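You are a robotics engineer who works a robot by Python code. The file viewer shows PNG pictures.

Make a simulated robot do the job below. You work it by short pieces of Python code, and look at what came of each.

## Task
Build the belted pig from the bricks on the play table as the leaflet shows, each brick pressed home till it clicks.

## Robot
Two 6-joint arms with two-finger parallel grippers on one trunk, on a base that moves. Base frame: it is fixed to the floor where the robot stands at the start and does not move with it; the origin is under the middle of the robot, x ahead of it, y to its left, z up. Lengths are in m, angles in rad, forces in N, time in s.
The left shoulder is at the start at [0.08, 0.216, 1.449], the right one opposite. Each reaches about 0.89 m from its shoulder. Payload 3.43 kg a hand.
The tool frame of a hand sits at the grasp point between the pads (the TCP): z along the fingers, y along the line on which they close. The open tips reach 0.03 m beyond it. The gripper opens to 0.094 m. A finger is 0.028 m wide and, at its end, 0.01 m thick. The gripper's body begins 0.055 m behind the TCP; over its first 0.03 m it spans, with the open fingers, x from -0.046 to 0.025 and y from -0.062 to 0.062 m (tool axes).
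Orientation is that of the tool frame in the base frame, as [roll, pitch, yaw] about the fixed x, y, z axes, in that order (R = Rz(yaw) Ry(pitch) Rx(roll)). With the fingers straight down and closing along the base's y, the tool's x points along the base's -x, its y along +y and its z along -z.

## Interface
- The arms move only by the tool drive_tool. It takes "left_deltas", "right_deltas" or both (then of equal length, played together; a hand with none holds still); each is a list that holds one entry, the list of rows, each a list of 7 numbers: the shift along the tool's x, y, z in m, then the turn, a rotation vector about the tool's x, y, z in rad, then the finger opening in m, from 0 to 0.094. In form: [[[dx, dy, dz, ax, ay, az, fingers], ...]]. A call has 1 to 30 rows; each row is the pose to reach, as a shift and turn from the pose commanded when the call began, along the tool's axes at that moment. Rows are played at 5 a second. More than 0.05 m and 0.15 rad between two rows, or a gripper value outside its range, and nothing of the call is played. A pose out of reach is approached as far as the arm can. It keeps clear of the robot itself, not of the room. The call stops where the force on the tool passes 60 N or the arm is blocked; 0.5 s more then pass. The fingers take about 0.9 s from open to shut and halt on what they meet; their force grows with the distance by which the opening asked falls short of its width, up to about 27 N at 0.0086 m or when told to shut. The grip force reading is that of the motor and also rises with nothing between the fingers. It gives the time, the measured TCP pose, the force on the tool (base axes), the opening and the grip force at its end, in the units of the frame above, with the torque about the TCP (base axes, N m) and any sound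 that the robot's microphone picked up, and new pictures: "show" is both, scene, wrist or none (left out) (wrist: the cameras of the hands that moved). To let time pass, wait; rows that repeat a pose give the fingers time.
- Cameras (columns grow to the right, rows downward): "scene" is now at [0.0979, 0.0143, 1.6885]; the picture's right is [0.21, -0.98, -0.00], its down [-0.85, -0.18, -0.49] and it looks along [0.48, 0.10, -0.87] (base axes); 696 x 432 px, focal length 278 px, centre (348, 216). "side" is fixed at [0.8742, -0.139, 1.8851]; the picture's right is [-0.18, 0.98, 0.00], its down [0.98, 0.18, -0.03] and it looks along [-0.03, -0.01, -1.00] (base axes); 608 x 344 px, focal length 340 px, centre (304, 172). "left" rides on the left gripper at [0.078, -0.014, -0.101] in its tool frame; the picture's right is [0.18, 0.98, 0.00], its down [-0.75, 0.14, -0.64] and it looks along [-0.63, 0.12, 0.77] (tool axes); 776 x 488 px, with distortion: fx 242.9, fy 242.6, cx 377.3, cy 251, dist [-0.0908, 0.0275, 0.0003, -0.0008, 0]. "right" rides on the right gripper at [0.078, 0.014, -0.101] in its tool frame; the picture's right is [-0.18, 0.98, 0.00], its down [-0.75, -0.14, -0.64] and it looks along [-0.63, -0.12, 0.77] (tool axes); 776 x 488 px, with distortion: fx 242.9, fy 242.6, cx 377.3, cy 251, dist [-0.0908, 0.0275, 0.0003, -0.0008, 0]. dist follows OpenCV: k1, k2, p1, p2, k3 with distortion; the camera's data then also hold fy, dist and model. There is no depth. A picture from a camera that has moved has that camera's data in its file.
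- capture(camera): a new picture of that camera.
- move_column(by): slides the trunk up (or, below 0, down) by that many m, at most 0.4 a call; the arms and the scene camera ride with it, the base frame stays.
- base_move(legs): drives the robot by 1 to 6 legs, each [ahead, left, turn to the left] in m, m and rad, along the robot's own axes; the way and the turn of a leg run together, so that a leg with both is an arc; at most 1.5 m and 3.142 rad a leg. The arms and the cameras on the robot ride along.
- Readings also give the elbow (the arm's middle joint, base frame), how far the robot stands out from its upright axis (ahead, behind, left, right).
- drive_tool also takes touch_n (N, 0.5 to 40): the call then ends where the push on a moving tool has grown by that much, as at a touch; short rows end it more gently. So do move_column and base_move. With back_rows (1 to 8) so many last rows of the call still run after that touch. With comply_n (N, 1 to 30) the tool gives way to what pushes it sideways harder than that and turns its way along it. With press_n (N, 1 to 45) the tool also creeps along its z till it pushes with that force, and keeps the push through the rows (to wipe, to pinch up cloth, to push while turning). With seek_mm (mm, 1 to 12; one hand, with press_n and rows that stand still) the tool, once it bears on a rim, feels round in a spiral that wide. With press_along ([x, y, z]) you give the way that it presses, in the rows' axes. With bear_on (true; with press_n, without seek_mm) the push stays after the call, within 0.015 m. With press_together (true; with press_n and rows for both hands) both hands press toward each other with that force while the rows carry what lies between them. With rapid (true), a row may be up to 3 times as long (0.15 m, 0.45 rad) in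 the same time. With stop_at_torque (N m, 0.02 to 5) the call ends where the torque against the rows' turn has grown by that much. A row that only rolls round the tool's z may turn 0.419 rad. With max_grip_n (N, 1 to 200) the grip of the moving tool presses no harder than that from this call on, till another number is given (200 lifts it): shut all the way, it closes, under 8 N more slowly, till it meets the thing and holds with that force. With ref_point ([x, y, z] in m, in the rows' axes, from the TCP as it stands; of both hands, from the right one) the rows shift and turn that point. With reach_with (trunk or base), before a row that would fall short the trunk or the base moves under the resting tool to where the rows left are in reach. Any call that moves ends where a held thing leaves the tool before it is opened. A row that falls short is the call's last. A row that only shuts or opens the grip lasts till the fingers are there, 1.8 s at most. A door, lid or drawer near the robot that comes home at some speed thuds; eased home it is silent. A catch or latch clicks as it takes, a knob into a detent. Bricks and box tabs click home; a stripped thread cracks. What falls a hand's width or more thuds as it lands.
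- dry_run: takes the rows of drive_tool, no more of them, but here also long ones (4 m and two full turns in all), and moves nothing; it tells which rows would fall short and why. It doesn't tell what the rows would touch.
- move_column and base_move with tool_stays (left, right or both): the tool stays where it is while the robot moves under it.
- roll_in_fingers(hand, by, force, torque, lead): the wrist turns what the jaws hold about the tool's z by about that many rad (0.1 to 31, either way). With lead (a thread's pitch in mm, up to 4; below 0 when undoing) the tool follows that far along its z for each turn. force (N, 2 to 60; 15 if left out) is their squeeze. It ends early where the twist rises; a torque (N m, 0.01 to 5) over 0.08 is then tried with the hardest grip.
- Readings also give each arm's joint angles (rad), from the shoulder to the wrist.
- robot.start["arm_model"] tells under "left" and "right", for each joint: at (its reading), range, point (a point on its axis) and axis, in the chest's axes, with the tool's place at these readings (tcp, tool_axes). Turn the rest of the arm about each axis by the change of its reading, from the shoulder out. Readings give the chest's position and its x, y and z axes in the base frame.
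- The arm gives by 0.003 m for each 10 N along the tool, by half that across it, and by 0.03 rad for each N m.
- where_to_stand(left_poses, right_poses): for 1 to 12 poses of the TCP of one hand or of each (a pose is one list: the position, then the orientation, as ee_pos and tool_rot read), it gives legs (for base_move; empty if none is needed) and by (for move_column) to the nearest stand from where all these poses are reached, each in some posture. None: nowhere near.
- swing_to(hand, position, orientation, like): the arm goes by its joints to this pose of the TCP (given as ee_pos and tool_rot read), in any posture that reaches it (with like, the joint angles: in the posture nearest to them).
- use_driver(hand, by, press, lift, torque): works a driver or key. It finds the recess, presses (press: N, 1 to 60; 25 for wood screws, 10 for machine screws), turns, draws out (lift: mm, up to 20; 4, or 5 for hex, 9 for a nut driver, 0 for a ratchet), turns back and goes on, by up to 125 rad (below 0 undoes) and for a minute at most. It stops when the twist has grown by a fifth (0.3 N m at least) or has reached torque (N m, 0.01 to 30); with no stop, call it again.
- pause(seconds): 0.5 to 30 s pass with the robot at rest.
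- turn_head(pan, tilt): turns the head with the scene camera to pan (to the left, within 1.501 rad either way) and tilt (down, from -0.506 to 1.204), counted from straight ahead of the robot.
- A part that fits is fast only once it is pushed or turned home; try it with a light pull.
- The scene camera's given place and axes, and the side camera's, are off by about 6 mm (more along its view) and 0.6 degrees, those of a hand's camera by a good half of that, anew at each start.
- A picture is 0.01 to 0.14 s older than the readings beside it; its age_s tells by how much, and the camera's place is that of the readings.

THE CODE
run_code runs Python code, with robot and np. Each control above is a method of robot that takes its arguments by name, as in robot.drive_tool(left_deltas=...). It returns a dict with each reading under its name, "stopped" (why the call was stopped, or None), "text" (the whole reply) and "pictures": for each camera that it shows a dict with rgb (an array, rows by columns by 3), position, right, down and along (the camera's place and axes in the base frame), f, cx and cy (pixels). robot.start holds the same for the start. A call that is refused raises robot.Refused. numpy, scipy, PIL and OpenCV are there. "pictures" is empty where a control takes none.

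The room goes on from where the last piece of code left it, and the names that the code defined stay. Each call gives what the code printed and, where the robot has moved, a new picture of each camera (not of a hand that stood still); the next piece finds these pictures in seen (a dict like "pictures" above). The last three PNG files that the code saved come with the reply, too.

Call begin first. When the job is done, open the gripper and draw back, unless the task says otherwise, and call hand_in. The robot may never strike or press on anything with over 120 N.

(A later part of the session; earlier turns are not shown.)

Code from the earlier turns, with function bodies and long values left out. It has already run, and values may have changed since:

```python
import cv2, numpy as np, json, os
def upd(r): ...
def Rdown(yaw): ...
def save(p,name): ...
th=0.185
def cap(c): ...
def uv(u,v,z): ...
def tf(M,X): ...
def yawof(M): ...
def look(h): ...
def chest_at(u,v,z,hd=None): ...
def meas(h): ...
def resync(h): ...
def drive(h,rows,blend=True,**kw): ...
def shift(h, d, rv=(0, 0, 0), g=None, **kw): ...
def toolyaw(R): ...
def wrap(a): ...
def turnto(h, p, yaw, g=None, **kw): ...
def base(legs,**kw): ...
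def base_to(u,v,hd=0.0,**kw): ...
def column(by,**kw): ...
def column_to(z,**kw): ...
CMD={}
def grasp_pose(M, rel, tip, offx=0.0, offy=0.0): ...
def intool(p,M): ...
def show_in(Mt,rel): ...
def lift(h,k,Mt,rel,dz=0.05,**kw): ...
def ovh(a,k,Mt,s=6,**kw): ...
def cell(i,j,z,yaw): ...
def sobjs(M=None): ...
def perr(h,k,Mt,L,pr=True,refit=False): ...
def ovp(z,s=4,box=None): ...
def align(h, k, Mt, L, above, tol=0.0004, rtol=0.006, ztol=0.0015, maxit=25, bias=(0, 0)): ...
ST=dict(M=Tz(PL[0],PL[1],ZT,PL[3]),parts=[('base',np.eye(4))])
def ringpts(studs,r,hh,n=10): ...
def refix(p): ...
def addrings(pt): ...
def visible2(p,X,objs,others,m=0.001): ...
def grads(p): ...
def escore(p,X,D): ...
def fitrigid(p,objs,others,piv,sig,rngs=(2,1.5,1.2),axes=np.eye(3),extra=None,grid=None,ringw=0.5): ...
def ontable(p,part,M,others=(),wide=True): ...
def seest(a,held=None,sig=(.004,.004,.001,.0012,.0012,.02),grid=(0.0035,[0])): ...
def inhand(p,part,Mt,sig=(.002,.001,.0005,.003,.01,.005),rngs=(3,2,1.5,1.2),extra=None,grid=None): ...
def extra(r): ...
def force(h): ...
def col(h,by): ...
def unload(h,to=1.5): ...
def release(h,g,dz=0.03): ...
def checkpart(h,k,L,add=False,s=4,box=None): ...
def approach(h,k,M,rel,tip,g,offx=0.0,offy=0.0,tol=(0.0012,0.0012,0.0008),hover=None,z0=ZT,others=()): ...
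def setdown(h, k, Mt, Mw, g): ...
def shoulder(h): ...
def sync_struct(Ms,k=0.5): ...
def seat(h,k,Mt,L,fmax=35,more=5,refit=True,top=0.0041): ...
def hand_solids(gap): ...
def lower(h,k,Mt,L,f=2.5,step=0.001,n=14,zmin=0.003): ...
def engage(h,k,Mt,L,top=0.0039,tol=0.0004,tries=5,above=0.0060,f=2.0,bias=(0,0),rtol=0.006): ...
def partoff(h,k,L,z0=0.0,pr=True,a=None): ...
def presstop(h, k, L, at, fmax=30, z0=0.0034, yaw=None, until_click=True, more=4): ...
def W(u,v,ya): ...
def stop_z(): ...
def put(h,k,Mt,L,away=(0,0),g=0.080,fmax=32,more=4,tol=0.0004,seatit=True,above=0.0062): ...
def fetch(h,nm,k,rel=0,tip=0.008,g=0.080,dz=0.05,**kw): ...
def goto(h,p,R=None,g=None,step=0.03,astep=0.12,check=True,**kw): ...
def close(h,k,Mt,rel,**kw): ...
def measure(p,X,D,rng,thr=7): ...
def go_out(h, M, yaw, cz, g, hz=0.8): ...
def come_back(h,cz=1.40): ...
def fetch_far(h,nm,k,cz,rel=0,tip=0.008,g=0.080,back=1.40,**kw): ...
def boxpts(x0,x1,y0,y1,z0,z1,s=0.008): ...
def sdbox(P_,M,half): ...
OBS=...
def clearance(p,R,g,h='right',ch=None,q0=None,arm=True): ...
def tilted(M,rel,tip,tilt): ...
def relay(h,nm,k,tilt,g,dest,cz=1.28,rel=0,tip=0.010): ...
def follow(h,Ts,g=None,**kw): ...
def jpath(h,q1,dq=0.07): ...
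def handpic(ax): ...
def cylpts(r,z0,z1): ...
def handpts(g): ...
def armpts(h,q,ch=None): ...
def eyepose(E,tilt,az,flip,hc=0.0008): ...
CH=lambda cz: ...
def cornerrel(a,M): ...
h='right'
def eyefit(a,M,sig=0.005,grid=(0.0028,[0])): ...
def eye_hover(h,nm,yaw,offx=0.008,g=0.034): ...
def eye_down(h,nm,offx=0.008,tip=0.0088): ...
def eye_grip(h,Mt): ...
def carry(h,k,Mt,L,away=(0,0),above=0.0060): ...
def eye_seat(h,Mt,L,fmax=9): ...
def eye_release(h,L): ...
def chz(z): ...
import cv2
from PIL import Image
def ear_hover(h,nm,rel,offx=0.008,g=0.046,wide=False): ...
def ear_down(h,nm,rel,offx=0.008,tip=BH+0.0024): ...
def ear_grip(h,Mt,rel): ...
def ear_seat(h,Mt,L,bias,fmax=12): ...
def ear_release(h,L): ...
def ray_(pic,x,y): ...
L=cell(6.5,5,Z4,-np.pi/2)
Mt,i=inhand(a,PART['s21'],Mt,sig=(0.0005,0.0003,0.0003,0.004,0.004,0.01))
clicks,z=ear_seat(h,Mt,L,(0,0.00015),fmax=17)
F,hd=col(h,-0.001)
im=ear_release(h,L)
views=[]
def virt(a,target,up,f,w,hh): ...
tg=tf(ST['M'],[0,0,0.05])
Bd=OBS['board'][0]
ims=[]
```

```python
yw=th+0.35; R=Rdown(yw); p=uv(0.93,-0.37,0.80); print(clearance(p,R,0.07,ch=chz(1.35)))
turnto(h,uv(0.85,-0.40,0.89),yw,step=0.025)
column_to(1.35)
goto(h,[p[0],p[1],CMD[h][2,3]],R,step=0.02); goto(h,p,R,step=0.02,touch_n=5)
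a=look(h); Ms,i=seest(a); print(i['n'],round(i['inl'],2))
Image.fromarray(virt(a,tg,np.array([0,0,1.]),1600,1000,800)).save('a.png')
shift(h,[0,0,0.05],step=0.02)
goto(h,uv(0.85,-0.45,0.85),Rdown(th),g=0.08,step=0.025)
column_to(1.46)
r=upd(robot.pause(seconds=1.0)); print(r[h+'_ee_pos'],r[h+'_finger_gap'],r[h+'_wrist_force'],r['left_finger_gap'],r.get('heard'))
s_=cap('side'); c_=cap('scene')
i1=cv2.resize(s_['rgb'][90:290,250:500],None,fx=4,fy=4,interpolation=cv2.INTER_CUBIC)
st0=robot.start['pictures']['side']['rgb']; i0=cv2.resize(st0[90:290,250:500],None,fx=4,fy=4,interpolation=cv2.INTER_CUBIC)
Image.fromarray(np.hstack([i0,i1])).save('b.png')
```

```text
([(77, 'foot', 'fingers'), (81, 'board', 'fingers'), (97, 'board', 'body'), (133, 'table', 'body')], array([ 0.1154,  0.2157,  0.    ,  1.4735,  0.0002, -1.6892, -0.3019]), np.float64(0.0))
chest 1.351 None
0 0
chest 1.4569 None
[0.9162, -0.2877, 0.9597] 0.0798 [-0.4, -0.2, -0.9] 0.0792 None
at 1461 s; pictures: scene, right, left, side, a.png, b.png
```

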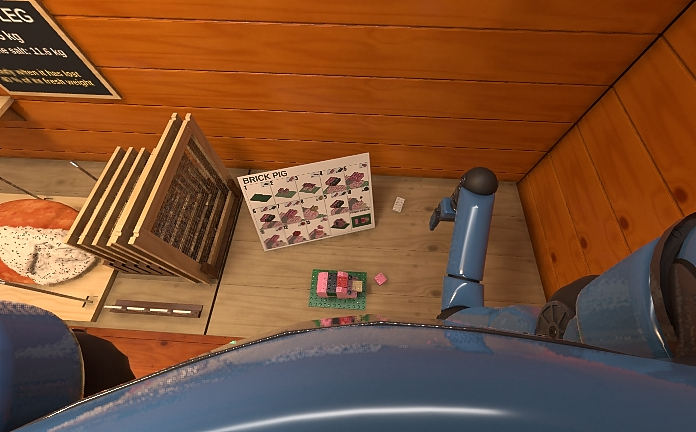

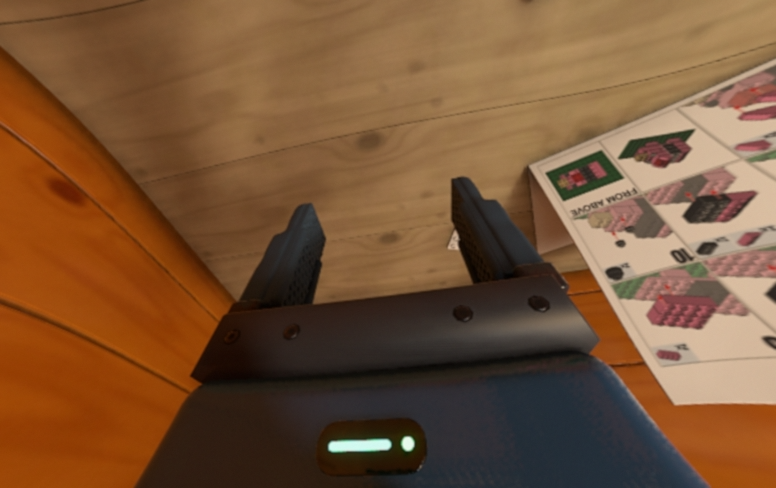

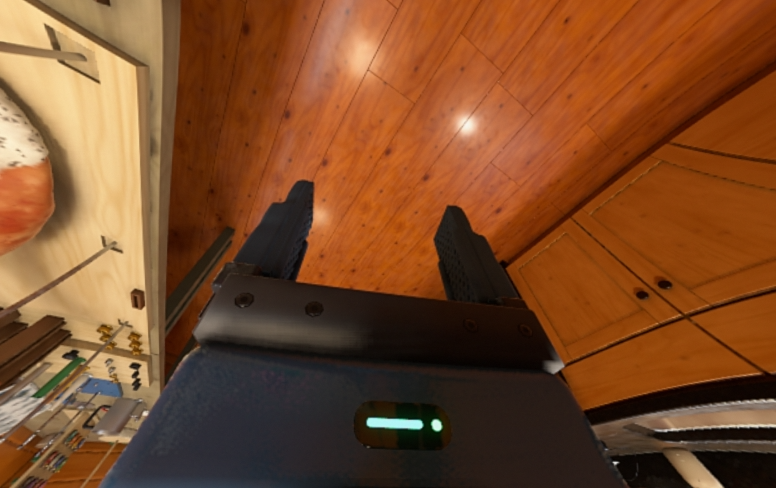

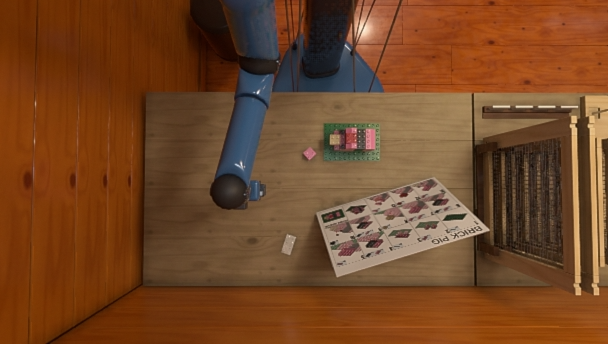

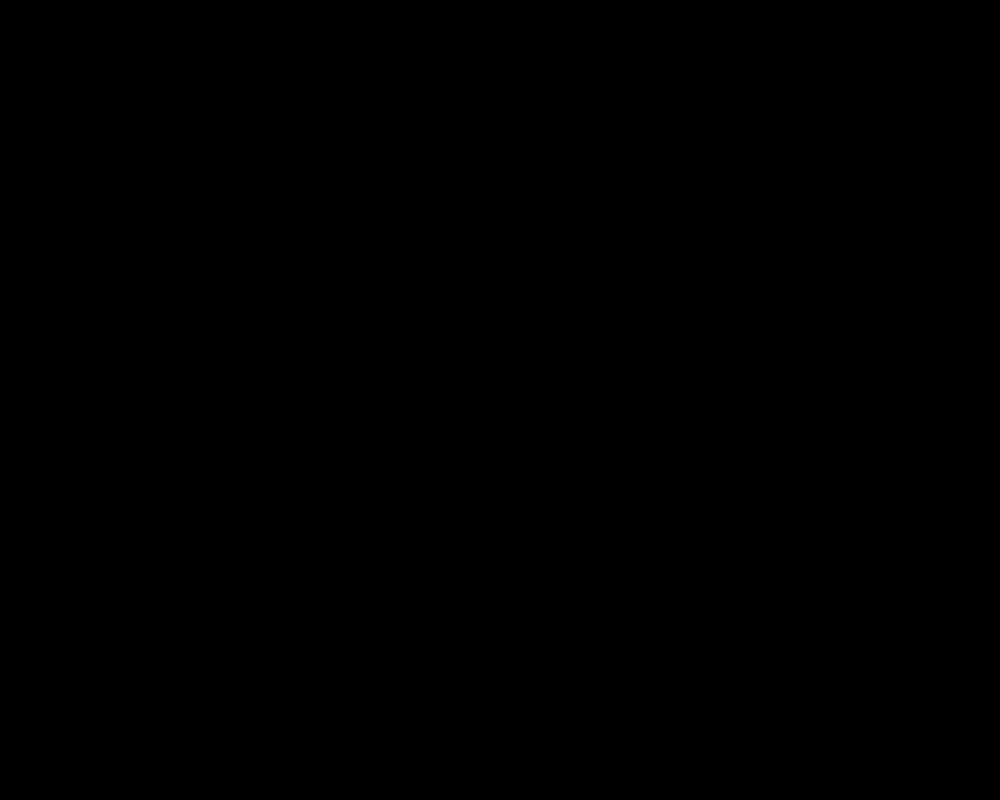

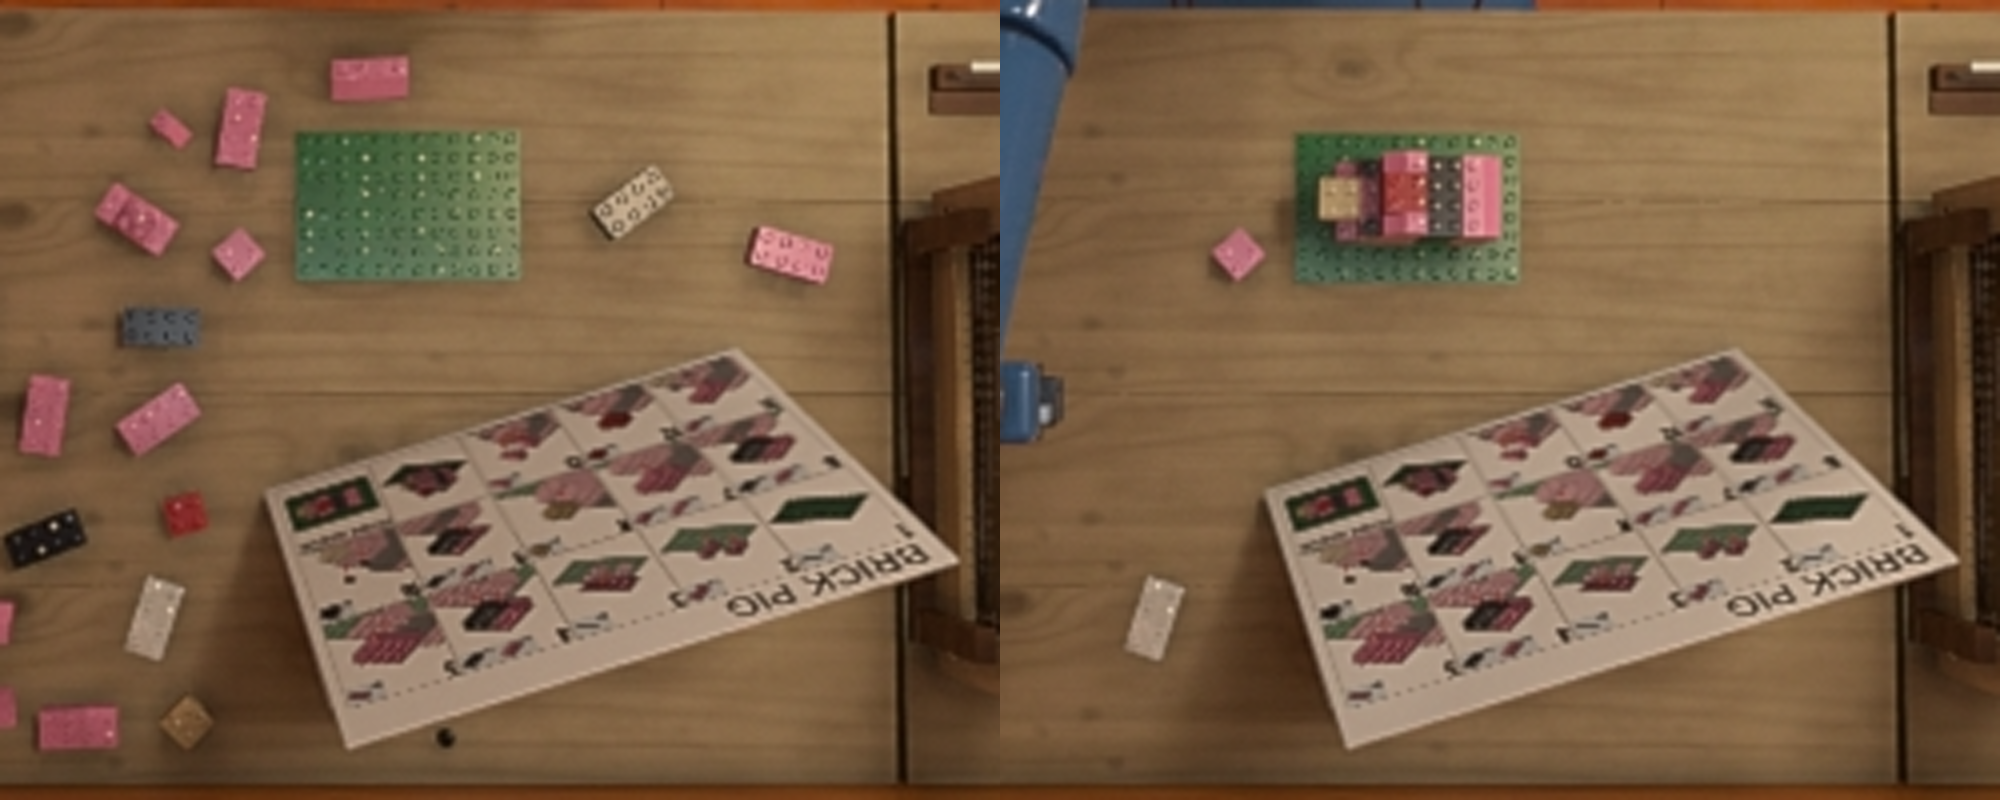

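```python
column_to(1.37)
yw=th+1.25; R=Rdown(yw); p=uv(0.90,-0.30,0.81); print(clearance(p,R,0.05))
turnto(h,uv(0.88,-0.36,0.86),yw,g=0.05,step=0.025)
p=uv(0.89,-0.31,0.815); cl=clearance(p,R,0.05); print(cl[0]); assert cl[0][0][0]>35
goto(h,p,R,step=0.02,touch_n=5)
a=look(h); Ms,i=seest(a); print(i['n'],round(i['inl'],2))
Image.fromarray(virt(a,tg,np.array([0,0,1.]),1600,1000,800)).save('a.png')
goto(h,uv(0.86,-0.40,0.86),R,step=0.02)
turnto(h,uv(0.85,-0.45,0.86),th,g=0.08,step=0.025)
column_to(1.46)
r=upd(robot.pause(seconds=1.0)); print(r[h+'_ee_pos'],r[h+'_finger_gap'],r[h+'_wrist_force'],r.get('heard'))
```

```text
chest 1.3729 None
([(58, 'board', 'fingers'), (63, 'foot', 'fingers'), (70, 'board', 'body'), (100, 'fin', 'body')], array([-0.0615,  0.156 ,  0.    ,  1.5125,  0.0001, -1.6683, -1.0251]), np.float64(0.0))
[(71, 'board', 'fingers'), (74, 'foot', 'fingers'), (84, 'board', 'body'), (111, 'fin', 'body')]
1372 0.81
chest 1.4571 None
[0.9183, -0.2851, 0.9466] 0.0802 [0.0, -0.1, 0.4] None
at 1475 s; pictures: scene, right, side, a.png
```

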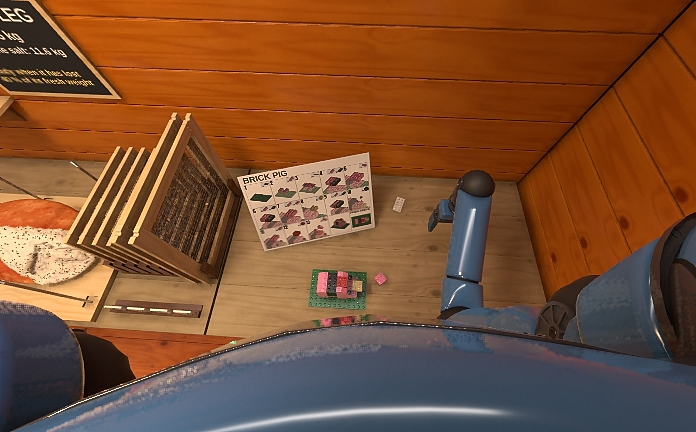

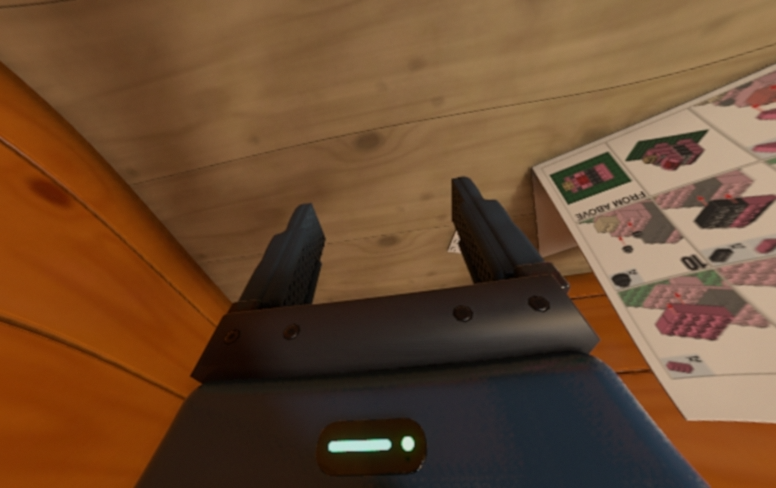

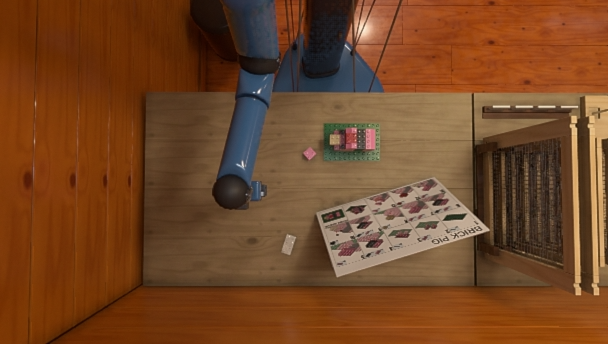

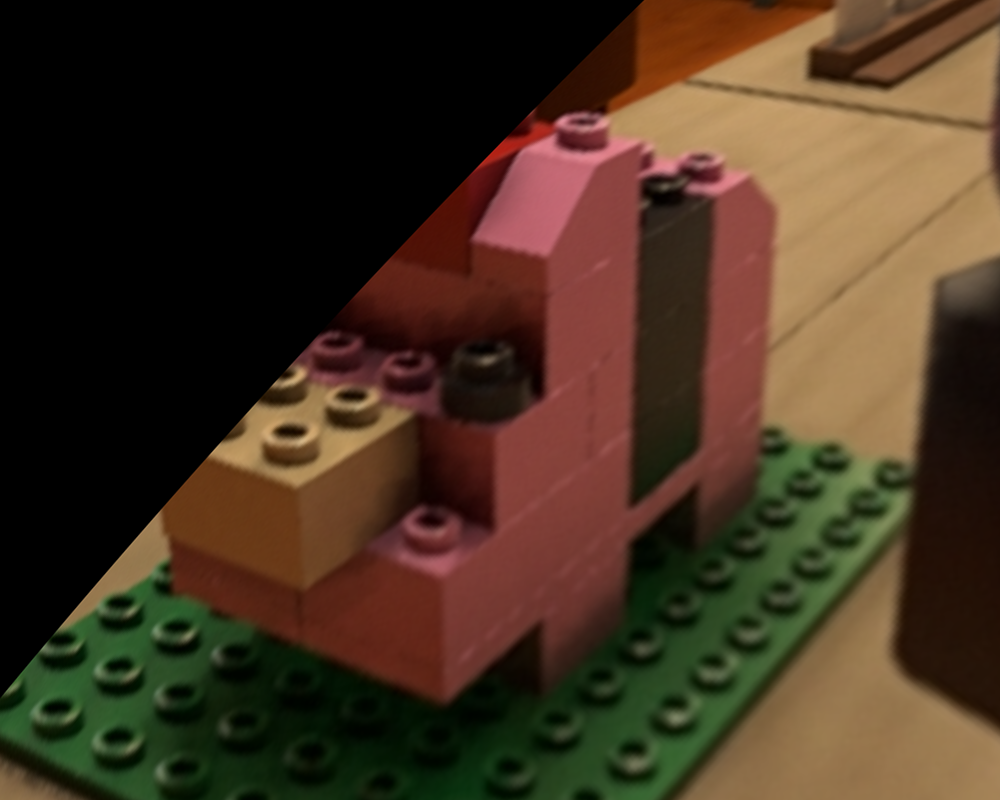

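Request:
hand_in()

```text
Handed in.
```

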